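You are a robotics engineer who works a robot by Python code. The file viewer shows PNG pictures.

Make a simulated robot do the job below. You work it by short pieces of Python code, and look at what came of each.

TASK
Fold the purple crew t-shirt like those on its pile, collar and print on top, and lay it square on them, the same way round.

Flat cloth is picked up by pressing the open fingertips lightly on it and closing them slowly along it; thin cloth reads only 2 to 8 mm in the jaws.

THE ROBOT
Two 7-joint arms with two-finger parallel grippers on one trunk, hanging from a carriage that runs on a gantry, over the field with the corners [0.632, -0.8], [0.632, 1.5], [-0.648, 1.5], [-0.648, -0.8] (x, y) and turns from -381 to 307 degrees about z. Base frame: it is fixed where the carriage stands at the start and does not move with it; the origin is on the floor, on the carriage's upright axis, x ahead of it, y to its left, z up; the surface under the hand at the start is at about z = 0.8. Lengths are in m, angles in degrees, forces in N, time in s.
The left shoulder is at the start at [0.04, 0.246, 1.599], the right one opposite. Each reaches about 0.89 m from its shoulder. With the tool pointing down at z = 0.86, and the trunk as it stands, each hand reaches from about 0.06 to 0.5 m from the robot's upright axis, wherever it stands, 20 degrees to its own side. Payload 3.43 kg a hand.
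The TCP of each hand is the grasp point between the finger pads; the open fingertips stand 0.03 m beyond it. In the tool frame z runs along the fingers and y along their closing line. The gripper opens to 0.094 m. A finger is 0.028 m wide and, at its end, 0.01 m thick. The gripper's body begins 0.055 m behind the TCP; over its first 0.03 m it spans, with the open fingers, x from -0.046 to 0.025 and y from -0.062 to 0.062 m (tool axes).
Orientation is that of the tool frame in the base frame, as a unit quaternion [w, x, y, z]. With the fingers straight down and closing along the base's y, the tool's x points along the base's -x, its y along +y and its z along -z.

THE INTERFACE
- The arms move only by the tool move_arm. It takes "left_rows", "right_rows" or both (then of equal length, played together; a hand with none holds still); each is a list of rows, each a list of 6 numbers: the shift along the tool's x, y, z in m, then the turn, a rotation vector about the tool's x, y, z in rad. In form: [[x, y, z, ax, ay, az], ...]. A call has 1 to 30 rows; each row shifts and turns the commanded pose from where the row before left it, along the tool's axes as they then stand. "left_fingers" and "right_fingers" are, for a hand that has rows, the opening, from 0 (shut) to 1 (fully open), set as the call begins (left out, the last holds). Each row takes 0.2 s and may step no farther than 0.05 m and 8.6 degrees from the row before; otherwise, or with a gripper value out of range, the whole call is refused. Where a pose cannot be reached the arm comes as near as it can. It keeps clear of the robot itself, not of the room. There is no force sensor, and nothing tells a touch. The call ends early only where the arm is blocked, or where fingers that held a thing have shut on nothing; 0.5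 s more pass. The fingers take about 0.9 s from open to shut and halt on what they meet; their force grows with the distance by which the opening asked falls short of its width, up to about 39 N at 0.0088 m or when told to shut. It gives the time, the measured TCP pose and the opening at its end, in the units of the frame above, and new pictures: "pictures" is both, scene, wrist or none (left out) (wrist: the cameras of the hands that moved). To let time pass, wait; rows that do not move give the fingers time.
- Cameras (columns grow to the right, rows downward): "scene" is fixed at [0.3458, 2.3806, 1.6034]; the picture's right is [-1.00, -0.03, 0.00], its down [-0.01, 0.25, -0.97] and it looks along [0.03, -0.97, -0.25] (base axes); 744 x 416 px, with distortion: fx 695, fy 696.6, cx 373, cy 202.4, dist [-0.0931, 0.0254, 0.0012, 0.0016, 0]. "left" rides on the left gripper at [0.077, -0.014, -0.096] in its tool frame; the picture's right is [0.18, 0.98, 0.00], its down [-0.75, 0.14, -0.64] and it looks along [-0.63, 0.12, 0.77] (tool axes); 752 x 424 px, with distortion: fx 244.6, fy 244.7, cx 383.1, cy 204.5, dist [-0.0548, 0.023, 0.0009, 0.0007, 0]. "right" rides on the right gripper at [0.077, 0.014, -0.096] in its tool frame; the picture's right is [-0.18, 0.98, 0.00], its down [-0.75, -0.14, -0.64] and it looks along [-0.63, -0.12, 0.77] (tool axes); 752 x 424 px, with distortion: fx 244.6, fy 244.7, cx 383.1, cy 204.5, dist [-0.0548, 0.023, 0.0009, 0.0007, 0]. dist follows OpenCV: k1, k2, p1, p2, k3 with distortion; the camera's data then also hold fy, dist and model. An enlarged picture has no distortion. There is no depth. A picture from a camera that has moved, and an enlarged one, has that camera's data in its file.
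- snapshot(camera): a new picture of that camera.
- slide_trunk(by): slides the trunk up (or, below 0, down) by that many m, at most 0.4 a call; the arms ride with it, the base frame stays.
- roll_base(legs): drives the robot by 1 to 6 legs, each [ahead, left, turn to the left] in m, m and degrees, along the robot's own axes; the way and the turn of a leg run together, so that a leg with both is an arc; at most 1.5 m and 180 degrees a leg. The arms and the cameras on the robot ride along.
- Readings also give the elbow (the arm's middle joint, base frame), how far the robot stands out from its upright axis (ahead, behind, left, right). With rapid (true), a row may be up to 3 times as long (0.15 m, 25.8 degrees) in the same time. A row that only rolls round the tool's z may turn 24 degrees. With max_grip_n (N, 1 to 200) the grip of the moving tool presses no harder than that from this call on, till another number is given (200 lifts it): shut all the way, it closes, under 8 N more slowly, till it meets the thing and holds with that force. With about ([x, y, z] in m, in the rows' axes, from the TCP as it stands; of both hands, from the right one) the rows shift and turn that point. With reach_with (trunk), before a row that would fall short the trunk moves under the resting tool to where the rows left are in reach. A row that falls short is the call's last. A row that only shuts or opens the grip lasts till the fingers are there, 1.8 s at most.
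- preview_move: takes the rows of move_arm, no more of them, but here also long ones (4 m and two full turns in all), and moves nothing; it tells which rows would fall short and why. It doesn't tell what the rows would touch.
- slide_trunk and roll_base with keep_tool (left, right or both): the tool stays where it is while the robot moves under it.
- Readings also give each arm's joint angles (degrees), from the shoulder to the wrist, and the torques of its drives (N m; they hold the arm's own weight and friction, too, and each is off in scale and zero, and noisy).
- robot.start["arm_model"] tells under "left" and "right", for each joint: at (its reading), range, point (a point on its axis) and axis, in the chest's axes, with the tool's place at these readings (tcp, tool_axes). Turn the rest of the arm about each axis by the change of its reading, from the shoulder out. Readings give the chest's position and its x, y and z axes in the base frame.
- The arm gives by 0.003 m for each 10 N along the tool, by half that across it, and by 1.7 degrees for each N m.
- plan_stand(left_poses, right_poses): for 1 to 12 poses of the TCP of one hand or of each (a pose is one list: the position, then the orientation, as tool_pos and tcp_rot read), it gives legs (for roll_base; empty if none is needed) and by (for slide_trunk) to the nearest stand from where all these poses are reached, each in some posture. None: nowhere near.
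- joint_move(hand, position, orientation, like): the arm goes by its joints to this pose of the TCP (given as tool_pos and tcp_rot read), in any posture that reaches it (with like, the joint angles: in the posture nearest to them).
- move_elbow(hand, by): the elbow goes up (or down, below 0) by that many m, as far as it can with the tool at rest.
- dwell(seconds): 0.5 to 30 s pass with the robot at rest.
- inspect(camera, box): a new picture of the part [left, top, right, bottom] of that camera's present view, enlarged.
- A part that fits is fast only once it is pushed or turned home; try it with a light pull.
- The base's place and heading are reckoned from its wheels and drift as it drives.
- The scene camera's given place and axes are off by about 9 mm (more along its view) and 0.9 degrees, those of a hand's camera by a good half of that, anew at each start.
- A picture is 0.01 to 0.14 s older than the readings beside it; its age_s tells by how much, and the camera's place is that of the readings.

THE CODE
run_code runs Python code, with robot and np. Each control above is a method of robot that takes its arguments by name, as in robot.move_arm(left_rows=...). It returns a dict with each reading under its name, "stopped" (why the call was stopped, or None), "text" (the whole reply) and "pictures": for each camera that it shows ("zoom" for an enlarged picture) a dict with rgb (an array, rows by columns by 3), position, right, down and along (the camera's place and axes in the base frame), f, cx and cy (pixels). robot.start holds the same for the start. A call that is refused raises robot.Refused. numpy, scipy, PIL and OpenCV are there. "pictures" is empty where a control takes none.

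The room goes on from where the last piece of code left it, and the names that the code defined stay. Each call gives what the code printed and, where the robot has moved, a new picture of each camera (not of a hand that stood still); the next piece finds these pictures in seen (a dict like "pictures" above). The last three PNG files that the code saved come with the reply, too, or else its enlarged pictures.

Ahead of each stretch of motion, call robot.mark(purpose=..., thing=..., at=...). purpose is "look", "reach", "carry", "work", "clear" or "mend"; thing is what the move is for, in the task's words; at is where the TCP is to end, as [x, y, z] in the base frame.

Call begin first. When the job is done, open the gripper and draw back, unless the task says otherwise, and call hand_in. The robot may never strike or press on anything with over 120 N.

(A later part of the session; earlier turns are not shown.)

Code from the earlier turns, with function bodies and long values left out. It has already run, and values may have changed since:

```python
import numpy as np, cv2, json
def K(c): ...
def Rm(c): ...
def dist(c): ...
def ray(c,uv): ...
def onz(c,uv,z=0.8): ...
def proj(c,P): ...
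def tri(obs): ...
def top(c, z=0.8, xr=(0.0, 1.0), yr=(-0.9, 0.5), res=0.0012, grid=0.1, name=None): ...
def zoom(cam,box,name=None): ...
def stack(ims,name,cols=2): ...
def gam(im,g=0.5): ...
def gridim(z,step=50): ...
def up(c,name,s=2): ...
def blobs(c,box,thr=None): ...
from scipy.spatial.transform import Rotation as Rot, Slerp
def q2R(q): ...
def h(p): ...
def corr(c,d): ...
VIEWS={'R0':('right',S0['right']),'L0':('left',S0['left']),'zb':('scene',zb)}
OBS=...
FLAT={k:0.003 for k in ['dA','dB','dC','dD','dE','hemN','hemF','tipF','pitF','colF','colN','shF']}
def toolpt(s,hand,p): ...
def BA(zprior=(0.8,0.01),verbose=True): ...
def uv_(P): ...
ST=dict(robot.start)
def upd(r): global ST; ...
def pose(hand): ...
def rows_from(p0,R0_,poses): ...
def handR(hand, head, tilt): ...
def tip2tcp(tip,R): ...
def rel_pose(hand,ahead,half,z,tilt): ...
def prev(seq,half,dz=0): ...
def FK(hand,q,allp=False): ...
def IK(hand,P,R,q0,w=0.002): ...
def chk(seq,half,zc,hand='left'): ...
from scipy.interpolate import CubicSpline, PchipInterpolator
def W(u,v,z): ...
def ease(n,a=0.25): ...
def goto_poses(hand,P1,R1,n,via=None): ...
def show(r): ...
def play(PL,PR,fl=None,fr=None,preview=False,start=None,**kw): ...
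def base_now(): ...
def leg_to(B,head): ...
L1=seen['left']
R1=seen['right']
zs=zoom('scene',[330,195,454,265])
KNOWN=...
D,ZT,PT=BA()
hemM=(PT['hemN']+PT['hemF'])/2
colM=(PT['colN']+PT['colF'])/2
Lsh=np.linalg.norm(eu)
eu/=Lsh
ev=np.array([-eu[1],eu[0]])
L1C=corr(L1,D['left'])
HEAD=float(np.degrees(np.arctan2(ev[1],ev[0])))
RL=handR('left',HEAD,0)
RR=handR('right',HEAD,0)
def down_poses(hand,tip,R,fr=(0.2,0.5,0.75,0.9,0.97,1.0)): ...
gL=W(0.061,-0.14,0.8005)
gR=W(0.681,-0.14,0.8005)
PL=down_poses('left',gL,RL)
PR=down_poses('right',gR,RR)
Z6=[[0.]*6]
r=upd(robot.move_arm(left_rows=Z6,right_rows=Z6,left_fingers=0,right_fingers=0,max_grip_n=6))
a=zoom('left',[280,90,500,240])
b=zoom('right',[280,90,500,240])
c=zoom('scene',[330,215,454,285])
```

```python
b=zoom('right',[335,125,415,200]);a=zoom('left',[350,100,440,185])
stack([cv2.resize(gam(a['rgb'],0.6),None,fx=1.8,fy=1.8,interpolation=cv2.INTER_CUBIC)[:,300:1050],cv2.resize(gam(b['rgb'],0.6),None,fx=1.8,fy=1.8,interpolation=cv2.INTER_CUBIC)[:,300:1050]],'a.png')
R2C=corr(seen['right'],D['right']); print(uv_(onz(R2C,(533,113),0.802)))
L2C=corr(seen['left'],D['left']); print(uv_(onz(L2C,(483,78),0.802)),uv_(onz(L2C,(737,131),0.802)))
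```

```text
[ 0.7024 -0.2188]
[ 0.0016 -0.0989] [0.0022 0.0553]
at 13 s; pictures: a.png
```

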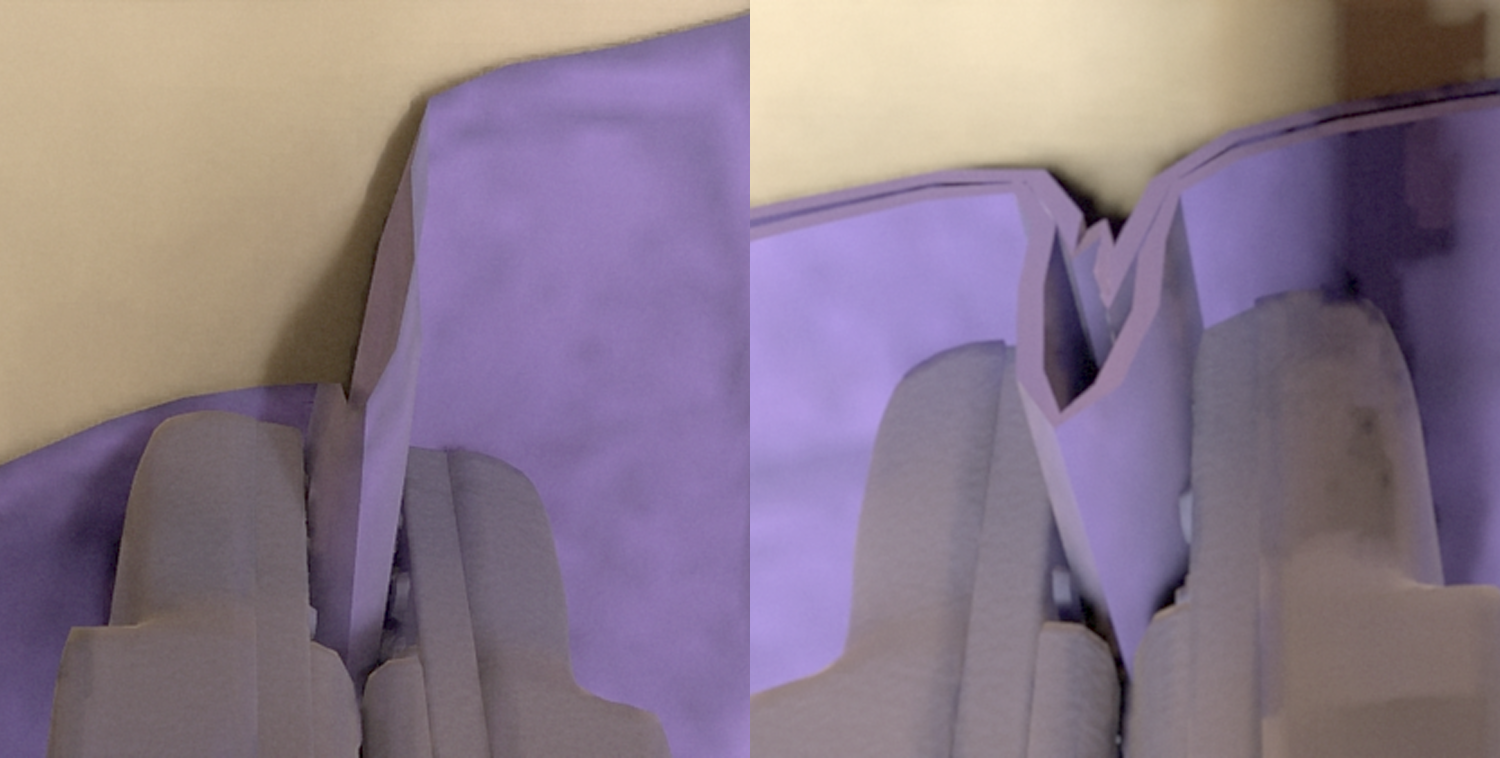

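```python
def tipof(hand):
    p,R=pose(hand); return p+0.03*R[:,2]
def fold_poses(base,head,keys,n,spread=(0,0),a=0.25):
    # base: dict hand->tip xy ; keys: list of (s along heading, z, tilt)
    keys=np.array(keys,float); d=np.concatenate([[0],np.cumsum(np.linalg.norm(np.diff(keys[:,:2],axis=0),axis=1))]); d/=d[-1]
    sp=PchipInterpolator(d,keys); s=ease(n,a); f=np.array([np.cos(np.radians(head)),np.sin(np.radians(head)),0]); l=np.array([-f[1],f[0],0])
    out={}
    for hd,sg in(('left',1),('right',-1)):
        ps=[]
        for k in s:
            v=sp(min(k,1)); R=handR(hd,head,v[2]); w=spread[0]+(spread[1]-spread[0])*min(1,k*4)
            ps.append((tip2tcp(np.array([*base[hd][:2],0])+v[0]*f+sg*w*l+[0,0,v[1]],R),R))
        out[hd]=ps
    return out['left'],out['right']
G1={'left':gL,'right':gR}
PL,PR=fold_poses(G1,HEAD,[(0.002,0.8025,0),(0.015,0.84,0),(0.10,0.95,6),(0.19,1.04,12)],13,spread=(0,0.003))
t=play(PL,PR,preview=True)
if 'every row' in t:
    robot.mark(purpose='work',thing='purple crew t-shirt: fold the near side under',at=[float(a) for a in PL[-1][0]])
    r=play(PL,PR,0,0,max_grip_n=25)
    print(PL[-1][0]+0.03*PL[-1][1][:,2],PR[-1][0]+0.03*PR[-1][1][:,2])
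    c=zoom('scene',[230,150,450,310],'a.png')
```

```text
left_rows 13 max step 0.029 1.7
right_rows 13 max step 0.029 1.7
every row is in reach
t 17.3 stopped None base [0.0308, -0.1715, 10.7] chest [0.0303, -0.1723, 1.5593]
left tip [0.5087 0.2362 1.0379] gap 0.0043 q [17.3, 9.5, 10.3, 78.4, -59.6, -80.7, -41.9] tau [14.25, 4.6, 1.81, 9.1, 0.24, -0.06, 0.02]
right tip [ 0.6246 -0.3793  1.0374] gap 0.0047 q [15.3, 4.9, 13.5, 81.2, -44.2, -84.2, -59.9] tau [17.62, 5.71, 0.25, 10.12, 0.22, 0.15, 0.01]
[0.51141022 0.23641459 1.04      ] [ 0.62715705 -0.37879162  1.04      ]
at 17 s; pictures: scene, right, left, a.png
```

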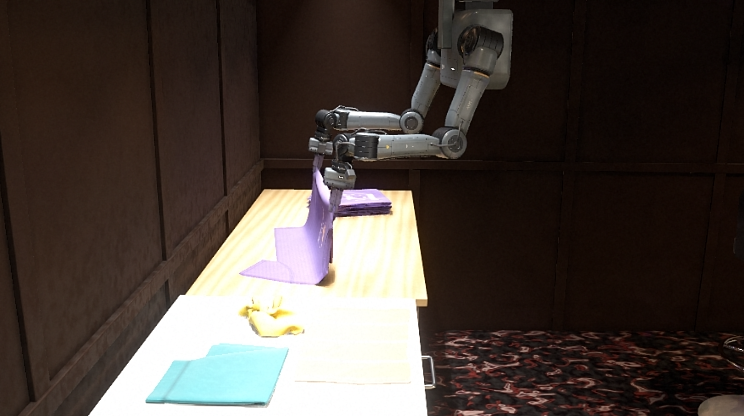

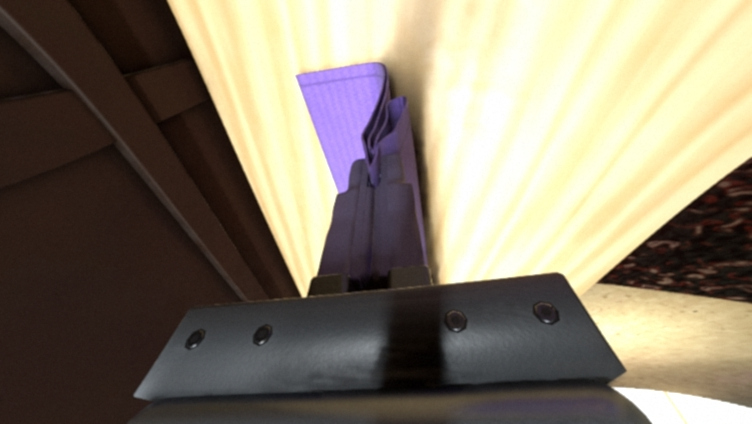

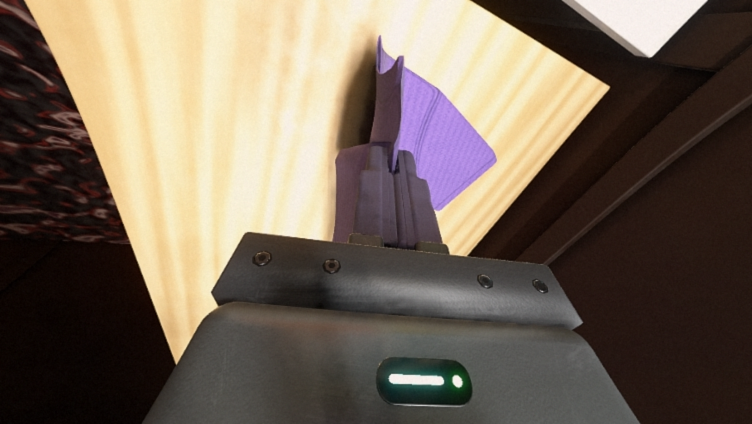

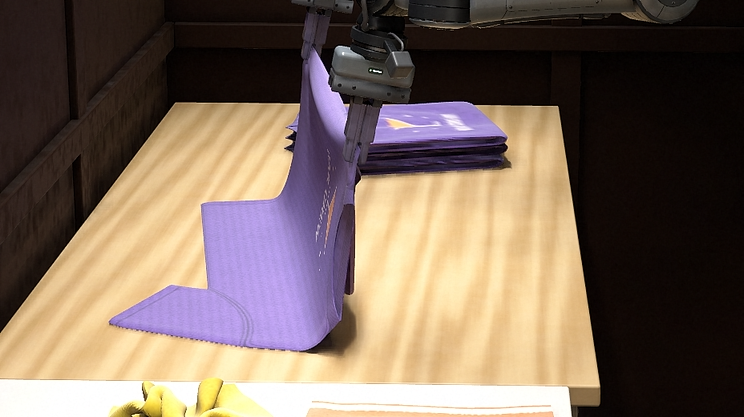

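```python
c=zoom('scene',[270,200,394,300]);a=zoom('left',[290,20,510,250]);b=zoom('right',[280,50,480,200]);d=zoom('scene',[280,150,380,250])
stack([gam(c['rgb'],0.7),gam(a['rgb'],0.7),gam(b['rgb'],0.7),gam(d['rgb'],0.7)],'a.png')
cC=corr(c,D['scene'])
print(proj(cC,[W(0.173,0.05,z) for z in (0.8,0.83,0.86)]).round(0))
R3C=corr(seen['right'],D['right']); print('far hem',uv_(onz(R3C,(296,75),0.802)))
L3C=corr(seen['left'],D['left']); print('far tip',uv_(onz(L3C,(497,159),0.802)))
```

```text
[[359. 291.]
 [359. 257.]
 [359. 222.]]
far hem [0.7043 0.2222]
far tip [0.1728 0.3562]
at 18 s; pictures: a.png
```

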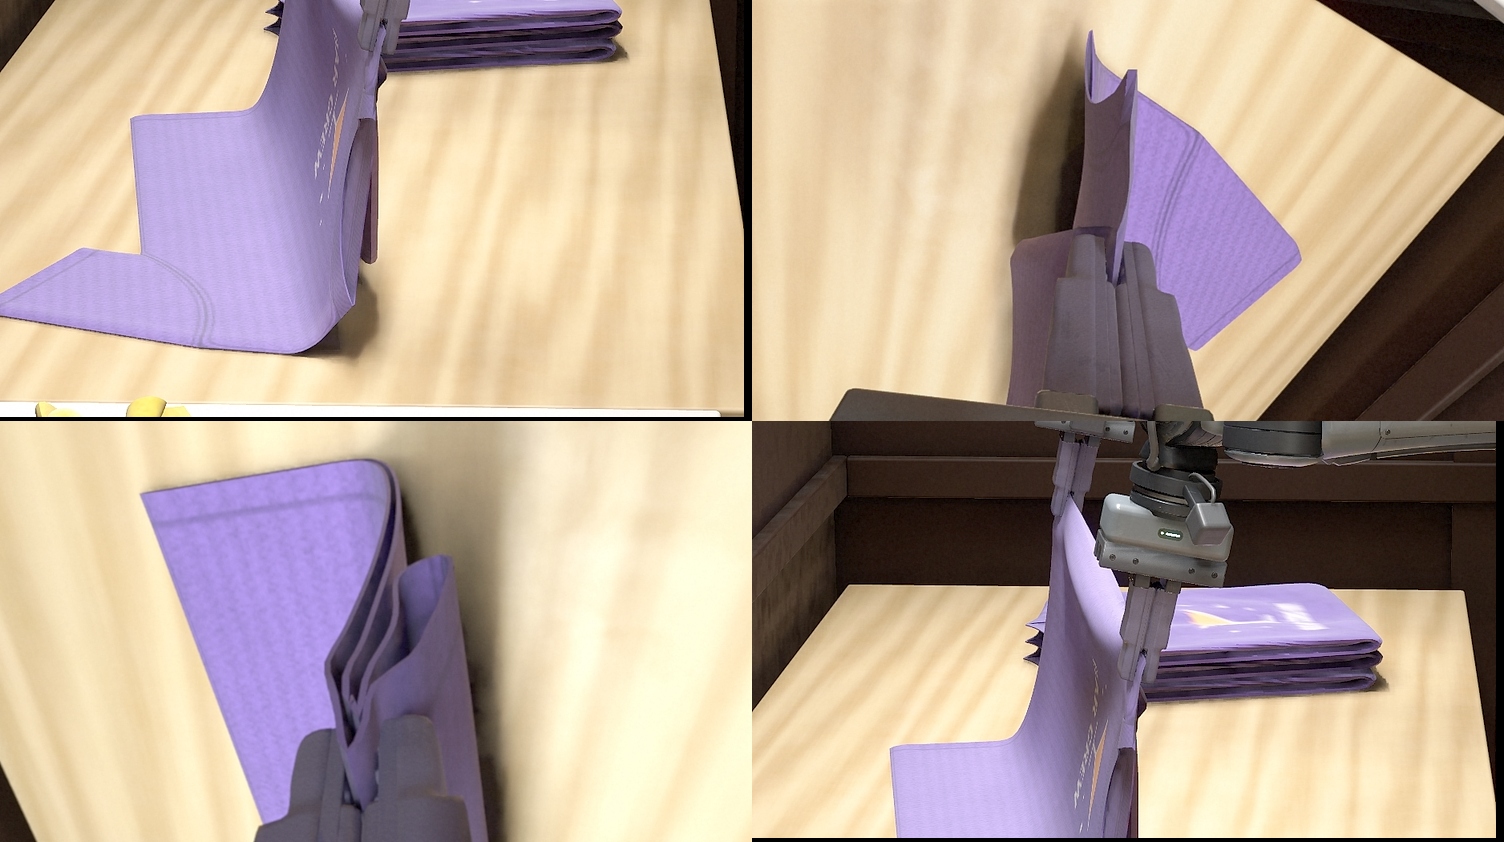

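```python
CMD={hd:pose(hd) for hd in('left','right')}
def go(PL,PR,fl=None,fr=None,mark=None,**kw):
    t=play(PL,PR,preview=True,start=CMD)
    if 'every row' not in t: print('NOT RUN'); return None
    if mark: robot.mark(purpose=mark[0],thing=mark[1],at=[float(a) for a in (PL or PR)[-1][0]])
    r=play(PL,PR,fl,fr,start=CMD,**kw)
    for hd,P in(('left',PL),('right',PR)):
        if P is not None:
            CMD[hd]=P[-1] if r['stopped'] is None else pose(hd); print(hd,'err mm',((pose(hd)[0]-P[-1][0])*1000).round(1))
    return r
PL,PR=fold_poses(G1,HEAD,[(0.1873,1.0378,12),(0.165,1.008,15),(0.11,0.972,21),(0.03,0.895,31),(-0.025,0.84,38),(-0.055,0.821,40)],16,spread=(0.003,0.003))
r=go(PL,PR,0,0,mark=('work','purple crew t-shirt: fold the near side under'))
c=zoom('scene',[250,200,450,310],'a.png')
```

```text
left_rows 16 max step 0.027 2.4
right_rows 16 max step 0.027 2.4
every row is in reach
t 21.4 stopped None base [0.0308, -0.1715, 10.7] chest [0.0304, -0.1723, 1.5589]
left tip [0.2705 0.1907 0.8213] gap 0.0043 q [-25.6, 23.4, -21.0, 77.1, 9.9, -9.5, -62.0] tau [-0.33, 4.88, 2.65, 6.1, 0.84, 0.54, -0.06]
right tip [ 0.3873 -0.4229  0.8201] gap 0.0047 q [-27.2, 16.2, -10.5, 76.7, 3.9, -8.1, -71.4] tau [-0.58, 5.28, 1.72, 6.7, 0.56, 0.44, -0.06]
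left err mm [-0.2 -0.2  0.3]
right err mm [ 0.8  1.3 -1.1]
at 21 s; pictures: scene, right, left, a.png
```

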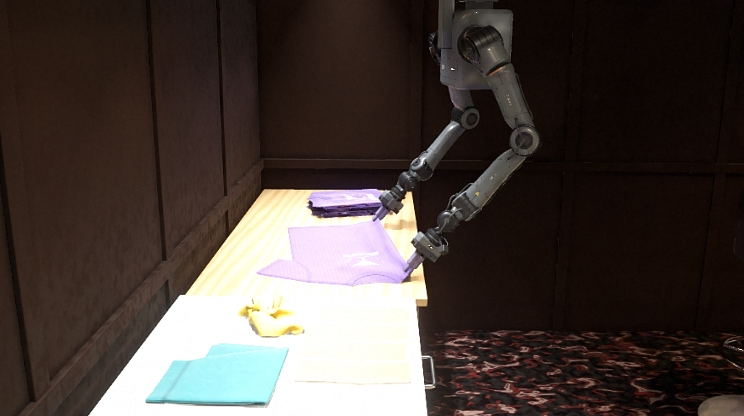

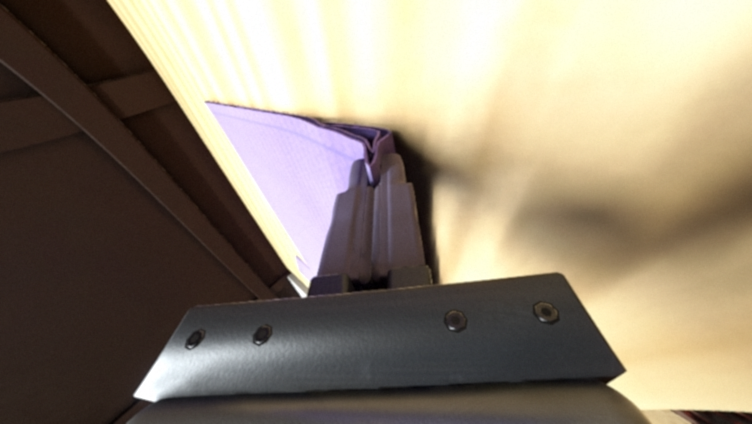

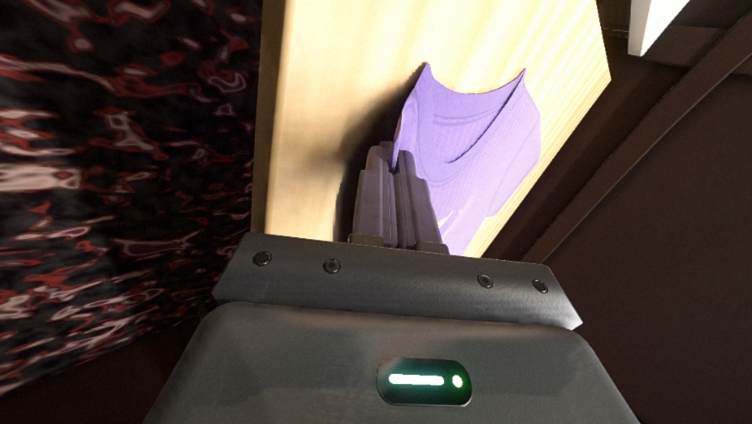

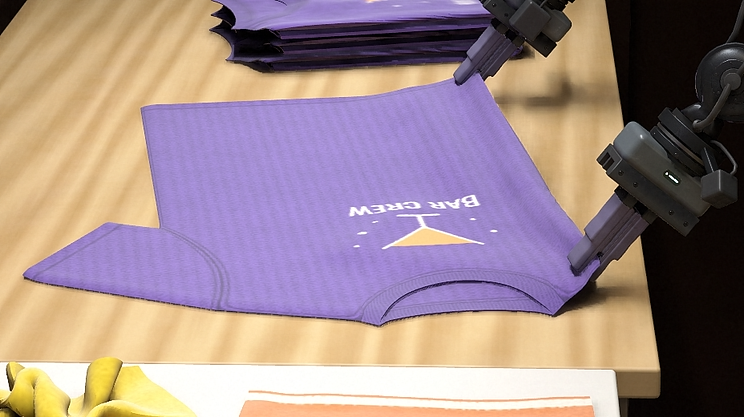

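```python
b=zoom('right',[270,90,430,190]);a=zoom('left',[340,50,500,200]);d=zoom('scene',[350,245,430,295])
stack([gam(a['rgb'],0.7),gam(b['rgb'],0.7),gam(d['rgb'],0.7)],'b.png')
top(corr(c,D['scene']),0.803,xr=(0.15,0.95),yr=(-0.55,0.4),res=0.001,name='c.png')
```

```text
at 21 s; pictures: b.png, c.png
```

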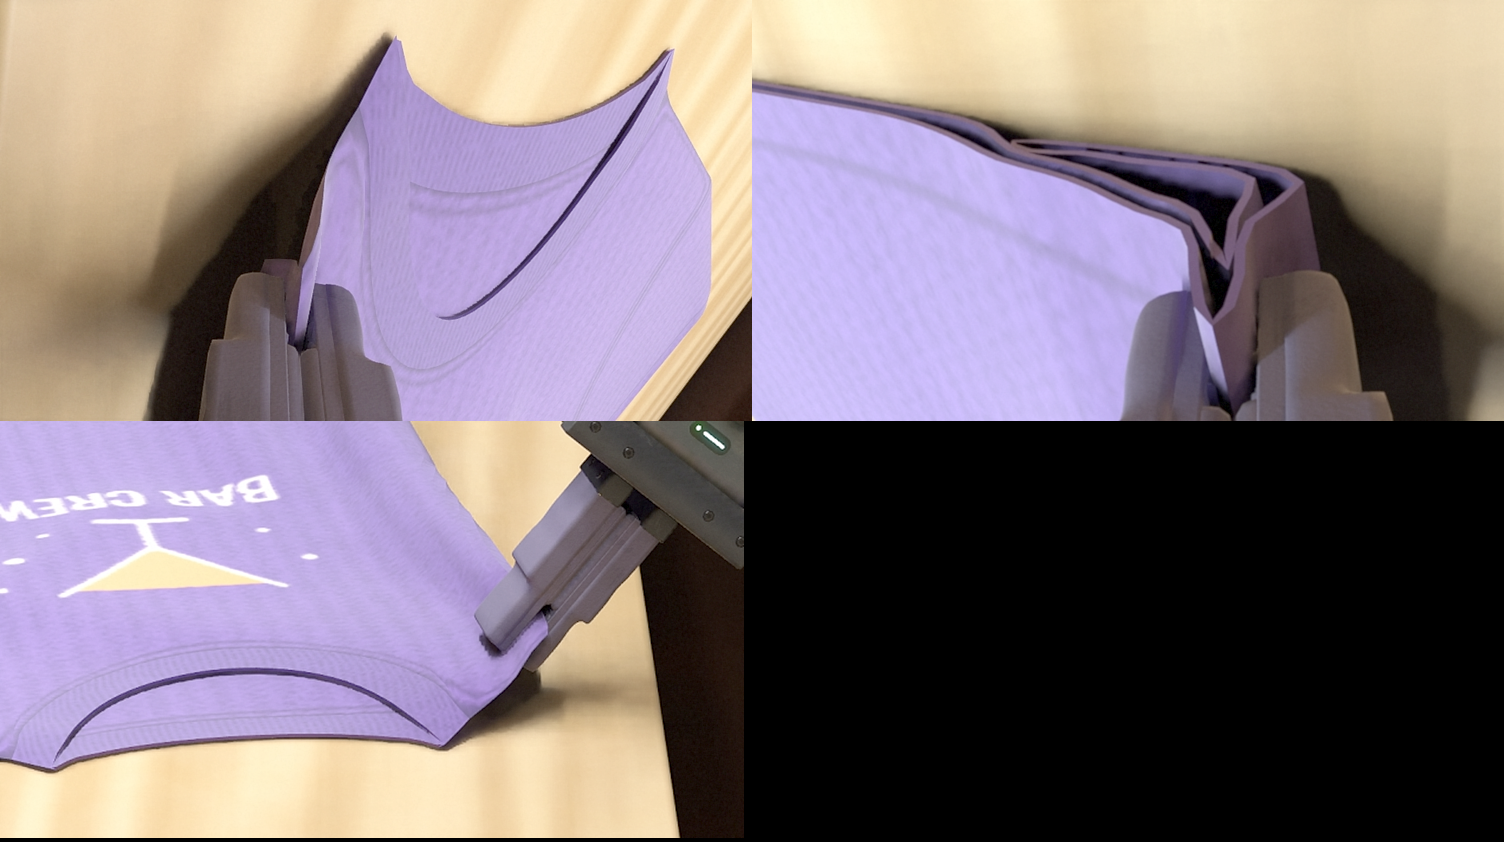

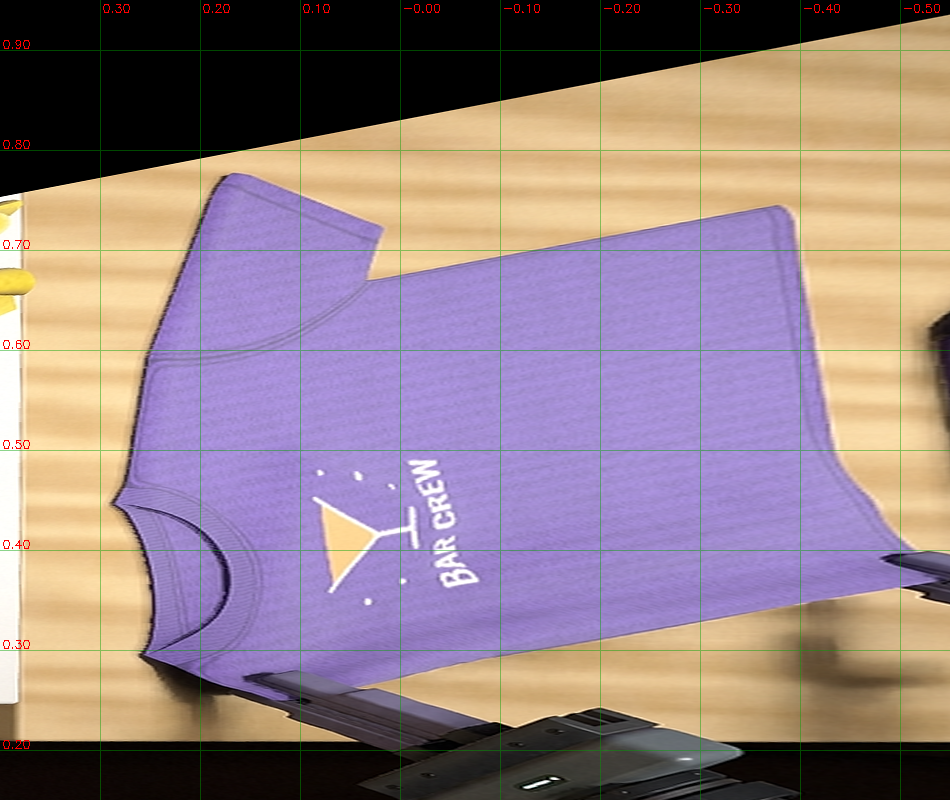

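```python
PL,PR=fold_poses(G1,HEAD,[(-0.055,0.821,40),(-0.077,0.847,40),(-0.078,0.875,28),(-0.055,0.893,12),(-0.03,0.895,0)],9,spread=(0.003,0.003))
PL=[CMD['left']]*2+PL;PR=[CMD['right']]*2+PR
r=go(PL,PR,0.3,0.3,mark=('clear','purple crew t-shirt, near fold'))
c=zoom('scene',[250,200,450,310],'a.png')
top(corr(c,D['scene']),0.803,xr=(0.15,0.95),yr=(-0.55,0.4),res=0.001,name='c.png')
```

```text
left_rows 11 max step 0.022 9.0
right_rows 11 max step 0.022 9.0
every row is in reach
Traceback (most recent call last):
  File "code20", line 4, in <module>
    r=go(PL,PR,0.3,0.3,mark=('clear','purple crew t-shirt, near fold'))
  File "code18", line 7, in go
    r=play(PL,PR,fl,fr,start=CMD,**kw)
  File "code9", line 28, in play
    r=upd(robot.move_arm(**a,**kw)); show(r); return r
          ~~~~~~~~~~~~~~^^^^^^^^^^
Refused: row 7 steps farther than a row can; nothing moved
at 21 s; pictures: scene
```

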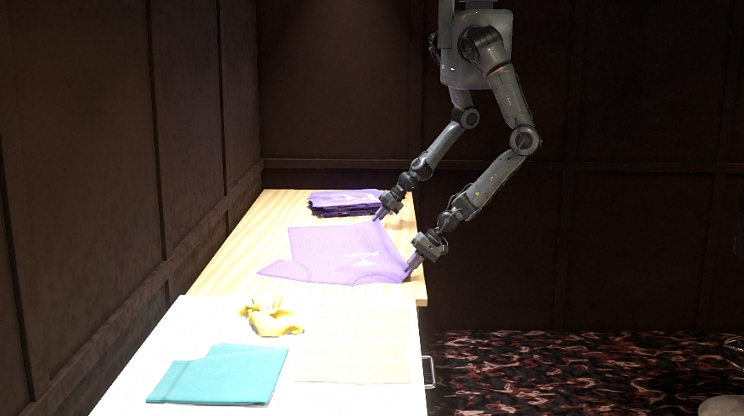

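```python
PL,PR=fold_poses(G1,HEAD,[(-0.055,0.821,40),(-0.077,0.847,40),(-0.078,0.875,28),(-0.055,0.893,12),(-0.03,0.895,0)],10,spread=(0.003,0.003))
PL=[CMD['left']]*2+PL;PR=[CMD['right']]*2+PR
r=go(PL,PR,0.3,0.3,mark=('clear','purple crew t-shirt, near fold'))
c=zoom('scene',[250,200,450,310],'a.png')
top(corr(c,D['scene']),0.803,xr=(0.15,0.95),yr=(-0.55,0.4),res=0.001,name='c.png')
```

```text
left_rows 12 max step 0.021 8.2
right_rows 12 max step 0.021 8.2
every row is in reach
t 24.9 stopped None base [0.0307, -0.1715, 10.7] chest [0.0303, -0.1724, 1.5588]
left tip [0.2951 0.1955 0.8957] gap 0.0282 q [-9.6, 17.9, 1.3, 86.4, -55.0, -67.9, -35.1] tau [5.41, 4.59, 3.41, 7.9, -0.23, -0.12, 0.04]
right tip [ 0.4116 -0.4191  0.8945] gap 0.0288 q [-12.2, 10.3, 8.0, 88.4, -42.9, -72.4, -53.7] tau [6.34, 5.85, 1.08, 9.09, 0.06, 0.08, -0.02]
left err mm [-0.1 -0.2  0.7]
right err mm [ 0.3  0.3 -0.5]
at 25 s; pictures: scene, right, left, a.png, c.png
```

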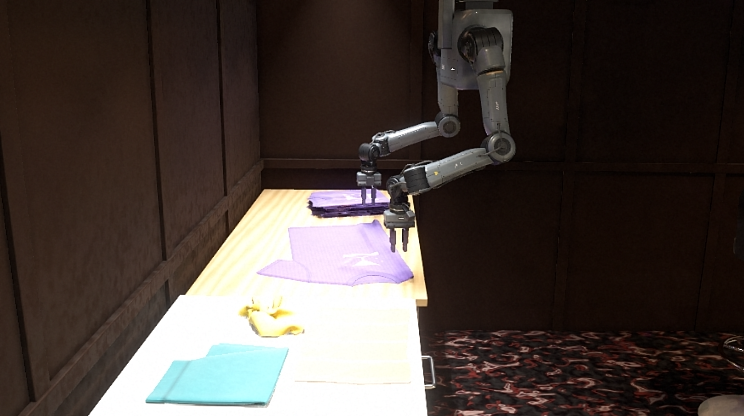

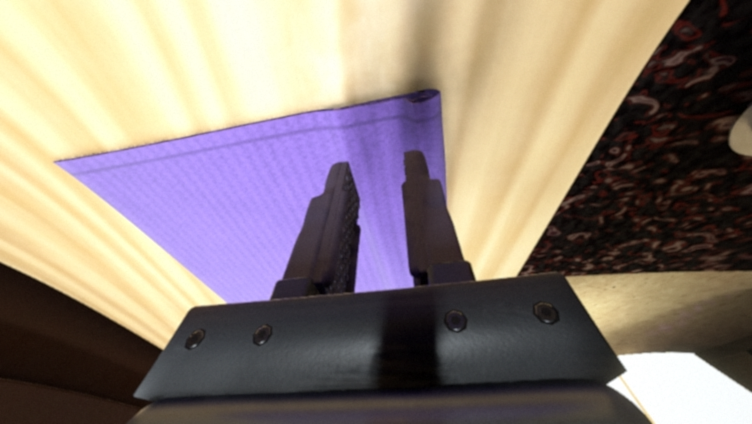

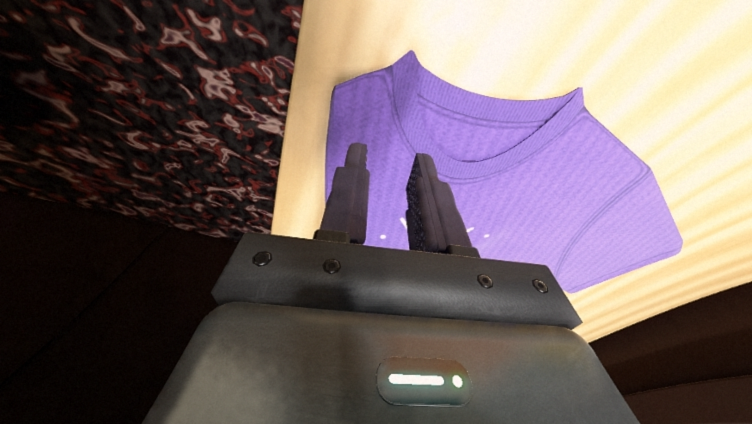

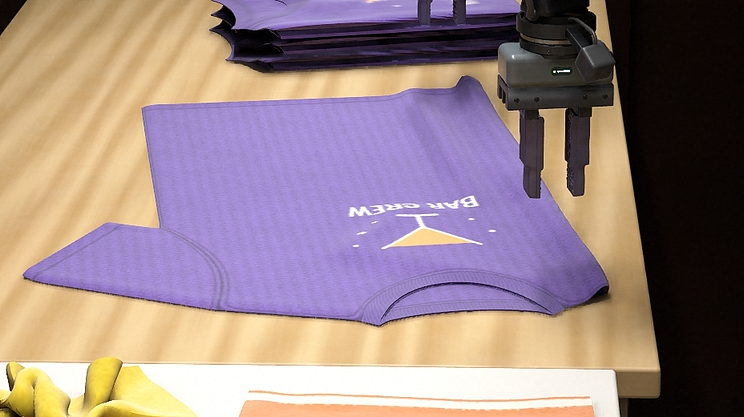

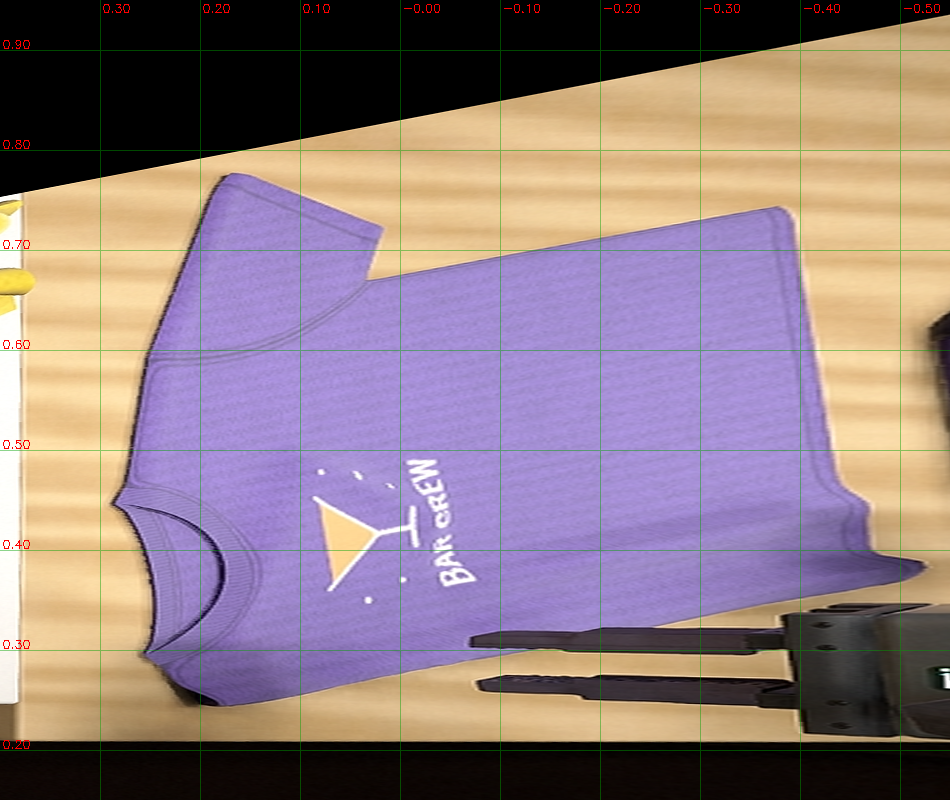

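```python
L4=corr(seen['left'],D['left']);R4=corr(seen['right'],D['right']);c4=corr(c,D['scene'])
b=zoom('right',[320,65,460,145]);a=zoom('left',[310,40,450,150]);d=zoom('scene',[360,245,430,290]);e=zoom('scene',[345,210,405,245])
stack([gam(a['rgb'],0.7),gam(b['rgb'],0.7),gam(d['rgb'],0.7),gam(e['rgb'],0.7)],'a.png')
def topuv(c,z,ur=(-0.05,0.75),vr=(-0.3,0.4),res=0.001,grid=0.05,org=None,e=None):
    o=colM[:2] if org is None else np.array(org); a=eu if e is None else np.array(e); b=np.array([-a[1],a[0]])
    us=np.arange(ur[0],ur[1],res); vs=np.arange(vr[1],vr[0],-res); V,U=np.meshgrid(vs,us,indexing='ij')
    P=np.stack([o[0]+U*a[0]+V*b[0],o[1]+U*a[1]+V*b[1],np.full(U.shape,z)],-1).reshape(-1,3)
    uv=proj(c,P).reshape(U.shape+(2,)).astype(np.float32); im=cv2.remap(np.ascontiguousarray(c['rgb']),uv[...,0],uv[...,1],cv2.INTER_CUBIC); ov=im.copy()
    for v in np.arange(np.ceil(vr[0]/grid)*grid,vr[1],grid):
        r_=int(round((vr[1]-v)/res)); cv2.line(ov,(0,r_),(im.shape[1],r_),(0,160,0),1)
        for i in(im,ov): cv2.putText(i,'%.2f'%v,(2,r_-2),0,0.35,(255,0,0),1)
    for u in np.arange(np.ceil(ur[0]/grid)*grid,ur[1],grid):
        c_=int(round((u-ur[0])/res)); cv2.line(ov,(c_,0),(c_,im.shape[0]),(0,160,0),1)
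        for i in(im,ov): cv2.putText(i,'%.2f'%u,(c_+2,10),0,0.35,(255,0,0),1)
    return cv2.addWeighted(im,0.6,ov,0.4,0)
stack([topuv(L4,0.806),topuv(R4,0.806)],'b.png')
for n,p,z in [('colN',(412,49),.803),('colF',(582,86),.802),('foldsh',(332,88),0.808),('pitF',(571,292),.802)]: print(n,uv_(onz(L4,p,z)))
for n,p,z in [('hemF',(54,161),.802),('foldhem',(441,93),0.812)]: print(n,uv_(onz(R4,p,z)))
for n,p,z in [('colF',(380,324),.802),('tipF',(23,277),.802),('pitF',(160,228),.802),('hemF',(142,107),.802),('foldsh',(609,287),.808),('foldhem',(478,81),.812)]: print('sc',n,uv_(onz(c4,p,z)))
```

```text
colN [ 0.0021 -0.1589]
colF [-0.     -0.0048]
foldsh [ 0.0418 -0.2189]
pitF [0.306  0.2189]
hemF [0.7025 0.1694]
foldhem [ 0.6968 -0.219 ]
sc colF [ 0.0019 -0.0064]
sc tipF [0.1704 0.2981]
sc pitF [0.2887 0.1674]
sc hemF [0.7104 0.164 ]
sc foldsh [ 0.0451 -0.2194]
sc foldhem [ 0.7237 -0.2201]
at 25 s; pictures: a.png, b.png
```

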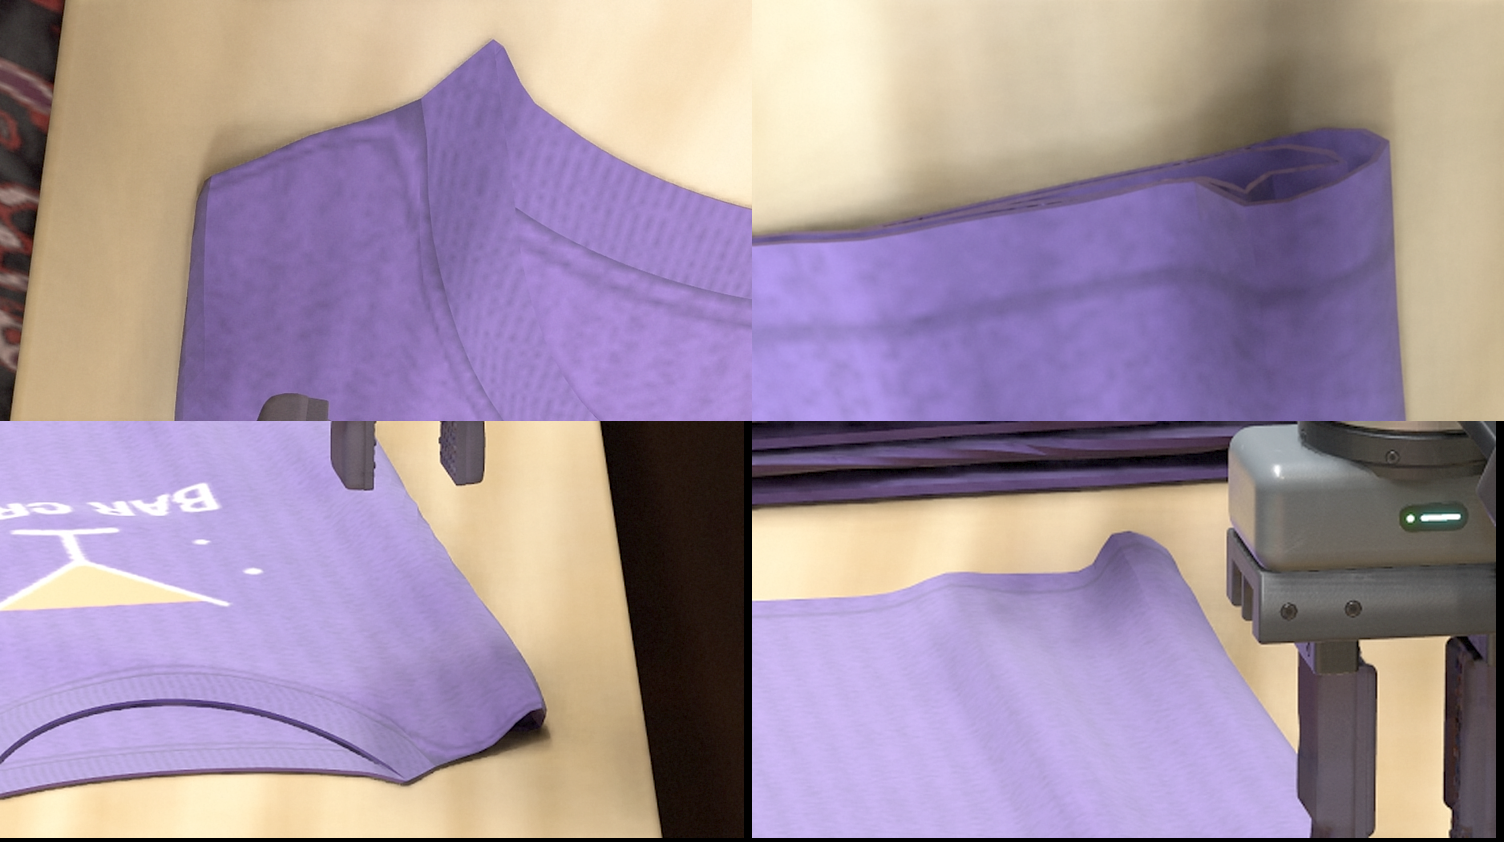

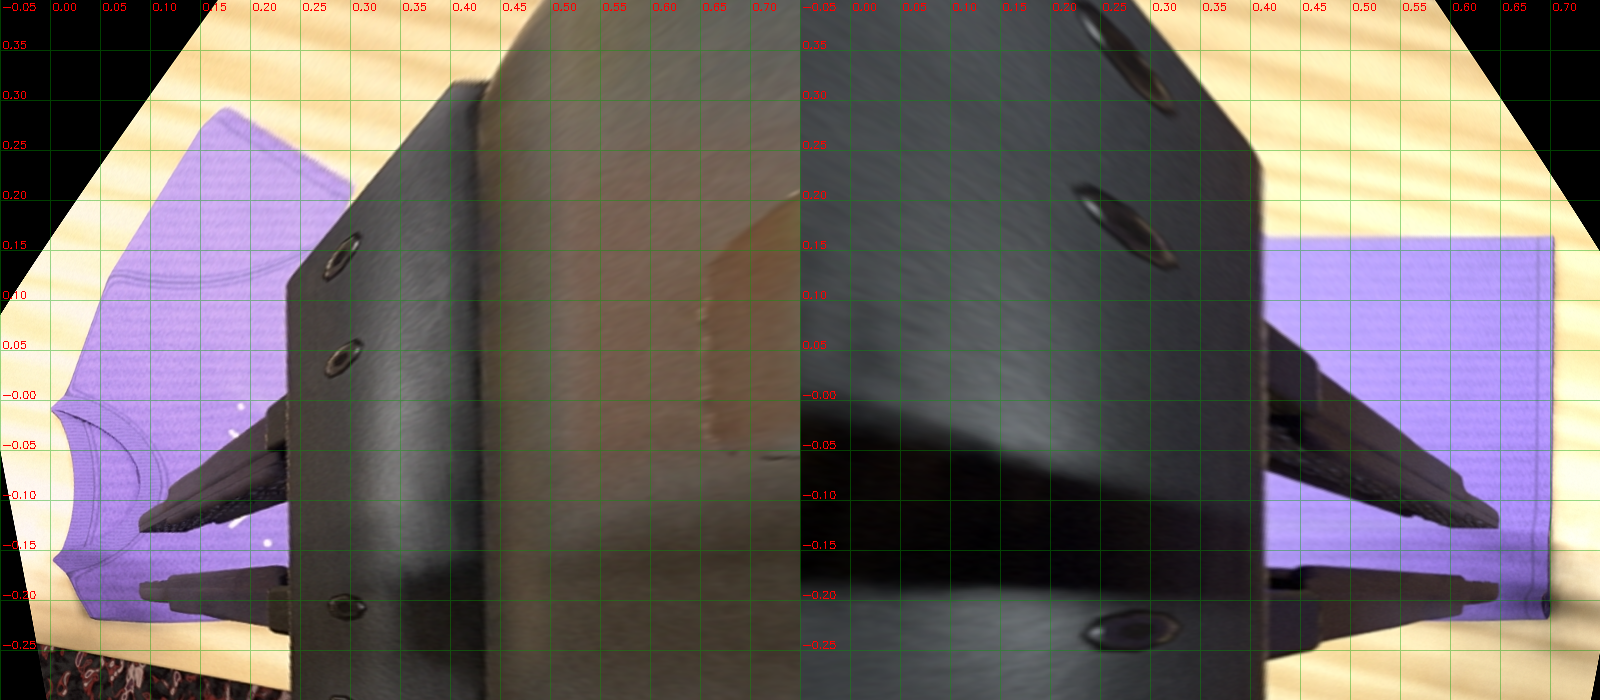

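```python
robot.mark(purpose='reach',thing='purple crew t-shirt, far fold line at shoulder and hem',at=[float(a) for a in W(0.061,0.059,0.83)])
r=upd(robot.roll_base(legs=[[0.23,0,0]])); show(r); print(r['chest axes'])
CMD={hd:pose(hd) for hd in('left','right')}
L5=corr(robot.snapshot(camera='left')['pictures']['left'],D['left']);R5=corr(robot.snapshot(camera='right')['pictures']['right'],D['right'])
stack([topuv(L5,0.803,ur=(-0.05,0.35),vr=(-0.25,0.35),res=0.0007),topuv(R5,0.803,ur=(0.35,0.75),vr=(-0.25,0.35),res=0.0007)],'b.png')
print(uv_(tipof('left')),uv_(tipof('right')))
```

```text
t 26.9 stopped None base [0.2553, -0.129, 10.9] chest [0.2538, -0.129, 1.5588]
left tip [0.5168 0.2401 0.8956] gap 0.0282 q [-9.5, 17.9, 1.3, 86.3, -55.0, -67.9, -35.1] tau [5.29, 5.54, 2.97, 7.92, -0.15, -0.03, 0.04]
right tip [ 0.6359 -0.3731  0.8942] gap 0.0288 q [-12.1, 10.2, 8.0, 88.3, -42.9, -72.6, -53.7] tau [6.88, 5.9, 1.23, 8.79, -0.02, -0.01, -0.02]
[[0.9819, 0.1892, 0.0002], [-0.1892, 0.9819, 0.0], [-0.0002, 0.0, 1.0]]
[0.0554 0.0559] [0.6801 0.0596]
at 27 s; pictures: scene, right, left, b.png
```

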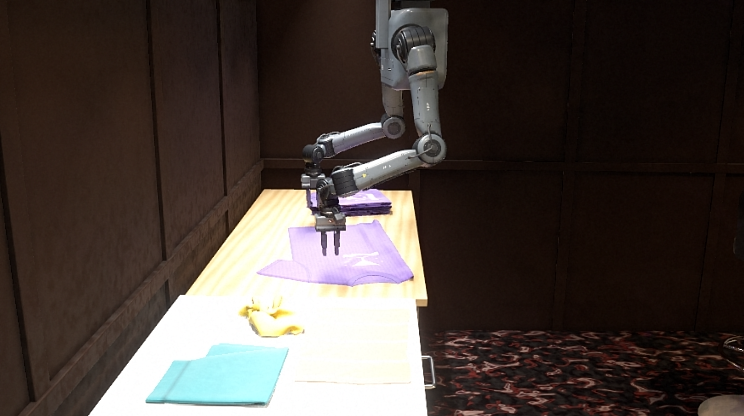

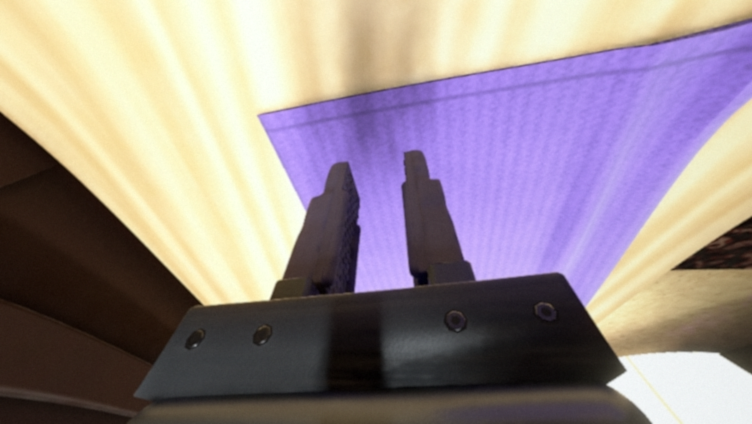

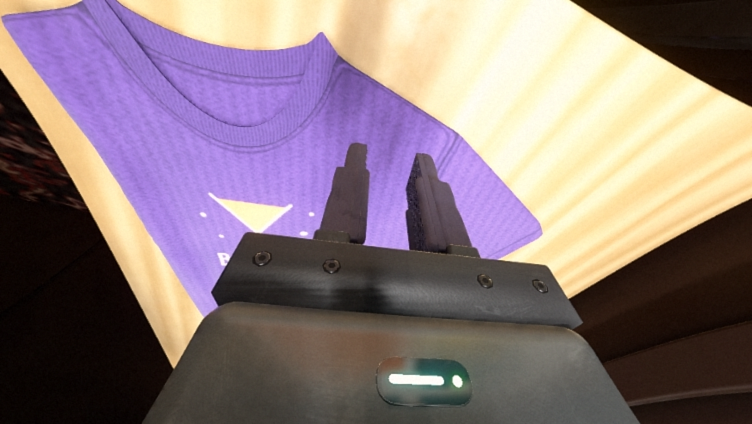

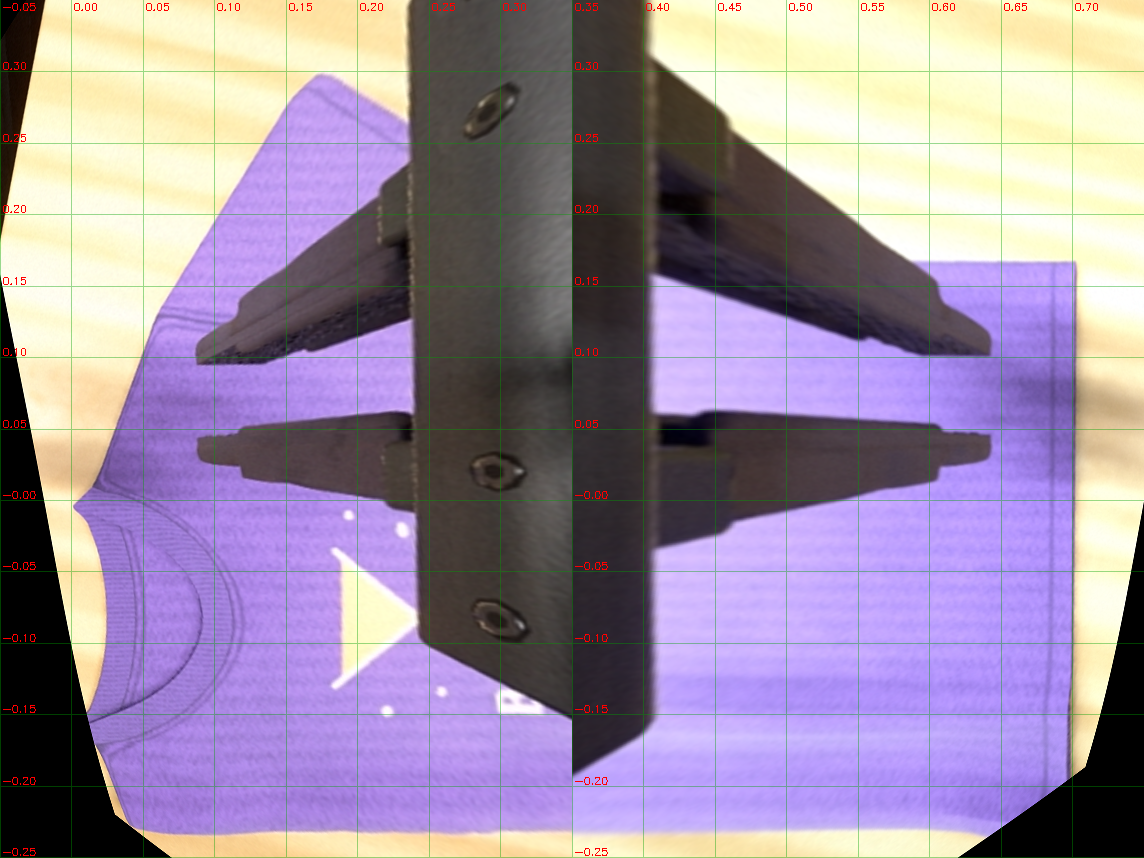

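```python
gL=W(0.062,0.0595,0.8005); gR=W(0.681,0.0595,0.8005)
G2={'left':W(0.062,0,0.8),'right':W(0.681,0,0.8)}   # s = v
def keyposes(base,head,keys,w=0.003):
    f=np.array([np.cos(np.radians(head)),np.sin(np.radians(head)),0]); l=np.array([-f[1],f[0],0]); out=[]
    for hd,sg in(('left',1),('right',-1)):
        out.append([(tip2tcp(np.array([*base[hd][:2],0])+s*f+sg*w*l+[0,0,z],handR(hd,head,t)),handR(hd,head,t)) for s,z,t in keys])
    return out
for T in(40,35):
    keys=[(0.0595,0.8,0),(0.032,0.8,0),(0.015,0.84,0),(-0.085,0.94,-3),(-0.19,1.033,-6),(-0.178,1.008,-8),(-0.135,0.978,-13),(-0.06,0.898,-25),(-0.01,0.842,-T+2),(0.031,0.821,-T),(0.053,0.847,-T),(0.054,0.875,-25),(0.03,0.9,-10)]
    play(*keyposes(G2,HEAD,keys),preview=True,start=CMD)
```

```text
left_rows 13 max step 0.14 15.0
right_rows 13 max step 0.14 15.0
every row is in reach
left_rows 13 max step 0.14 15.0
right_rows 13 max step 0.14 15.0
every row is in reach
at 27 s; pictures: scene
```

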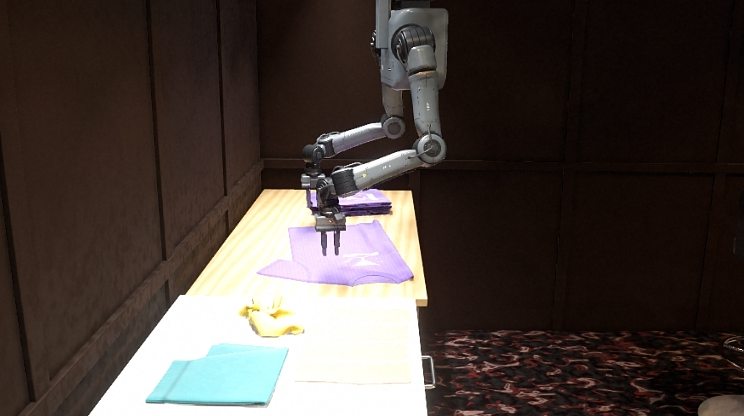

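```python
def down_cmd(hand,tip,R,fr=(0.12,0.35,0.6,0.8,0.92,0.98,1.0)):
    p0,R0_=CMD[hand]; P1=tip2tcp(tip,R); sl=Slerp([0,1],Rot.from_matrix([R0_,R])); out=[]
    for k in fr:
        kx=min(1,k*1.3); out.append((p0+(P1-p0)*np.array([kx,kx,k]),sl(kx).as_matrix()))
    return out
r=go(down_cmd('left',gL,RL),down_cmd('right',gR,RR),0.64,0.64)
ok=r is not None and all(0.0008<tipof(hd)[2]-0.8005<0.005 for hd in('left','right'))
print('touch',ok)
if ok:
    e3=np.array([*ev,0]); n=18
    PL=[(CMD['left'][0]-e3*0.0275*(k+1)/n,RL) for k in range(n)];PR=[(CMD['right'][0]-e3*0.0275*(k+1)/n,RR) for k in range(n)]
    r=go(PL,PR,0,0,max_grip_n=6)
    a=zoom('left',[280,90,500,240]);b=zoom('right',[320,110,440,200]);c=zoom('scene',[250,200,450,310])
    stack([a['rgb'],gam(b['rgb'],0.7),c['rgb']],'a.png')
    c6=corr(c,D['scene'])
```

```text
left_rows 7 max step 0.024 0.2
right_rows 7 max step 0.023 0.1
every row is in reach
t 28.5 stopped None base [0.2557, -0.1289, 10.9] chest [0.254, -0.1289, 1.5591]
left tip [0.5218 0.2344 0.8023] gap 0.0605 q [-1.9, 20.7, -15.3, 65.0, -33.7, -52.7, -45.4] tau [5.64, 4.83, 2.81, 5.98, 0.01, 0.25, 0.04]
right tip [ 0.6368 -0.3742  0.8029] gap 0.0598 q [-5.2, 15.8, -6.2, 66.6, -27.9, -56.3, -58.0] tau [8.01, 4.77, 1.16, 5.9, 0.21, 0.39, 0.0]
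left err mm [0.4 0.3 1.8]
right err mm [ 0.8 -0.1  2.4]
touch True
left_rows 18 max step 0.002 0.0
right_rows 18 max step 0.002 0.0
every row is in reach
t 33.0 stopped None base [0.2557, -0.1289, 10.9] chest [0.2545, -0.1289, 1.5588]
left tip [0.4976 0.2294 0.8026] gap 0.0037 q [-6.3, 22.2, -15.6, 69.6, -32.9, -52.0, -44.1] tau [3.77, 4.81, 3.1, 4.58, -0.21, -0.47, 0.07]
right tip [ 0.6119 -0.379   0.8031] gap 0.0087 q [-9.5, 16.7, -6.4, 70.9, -27.6, -55.9, -56.8] tau [4.18, 6.46, 1.11, 5.27, 0.01, -0.1, -0.06]
left err mm [3.  0.3 2.1]
right err mm [2.9 0.3 2.6]
at 33 s; pictures: scene, right, left, a.png
```

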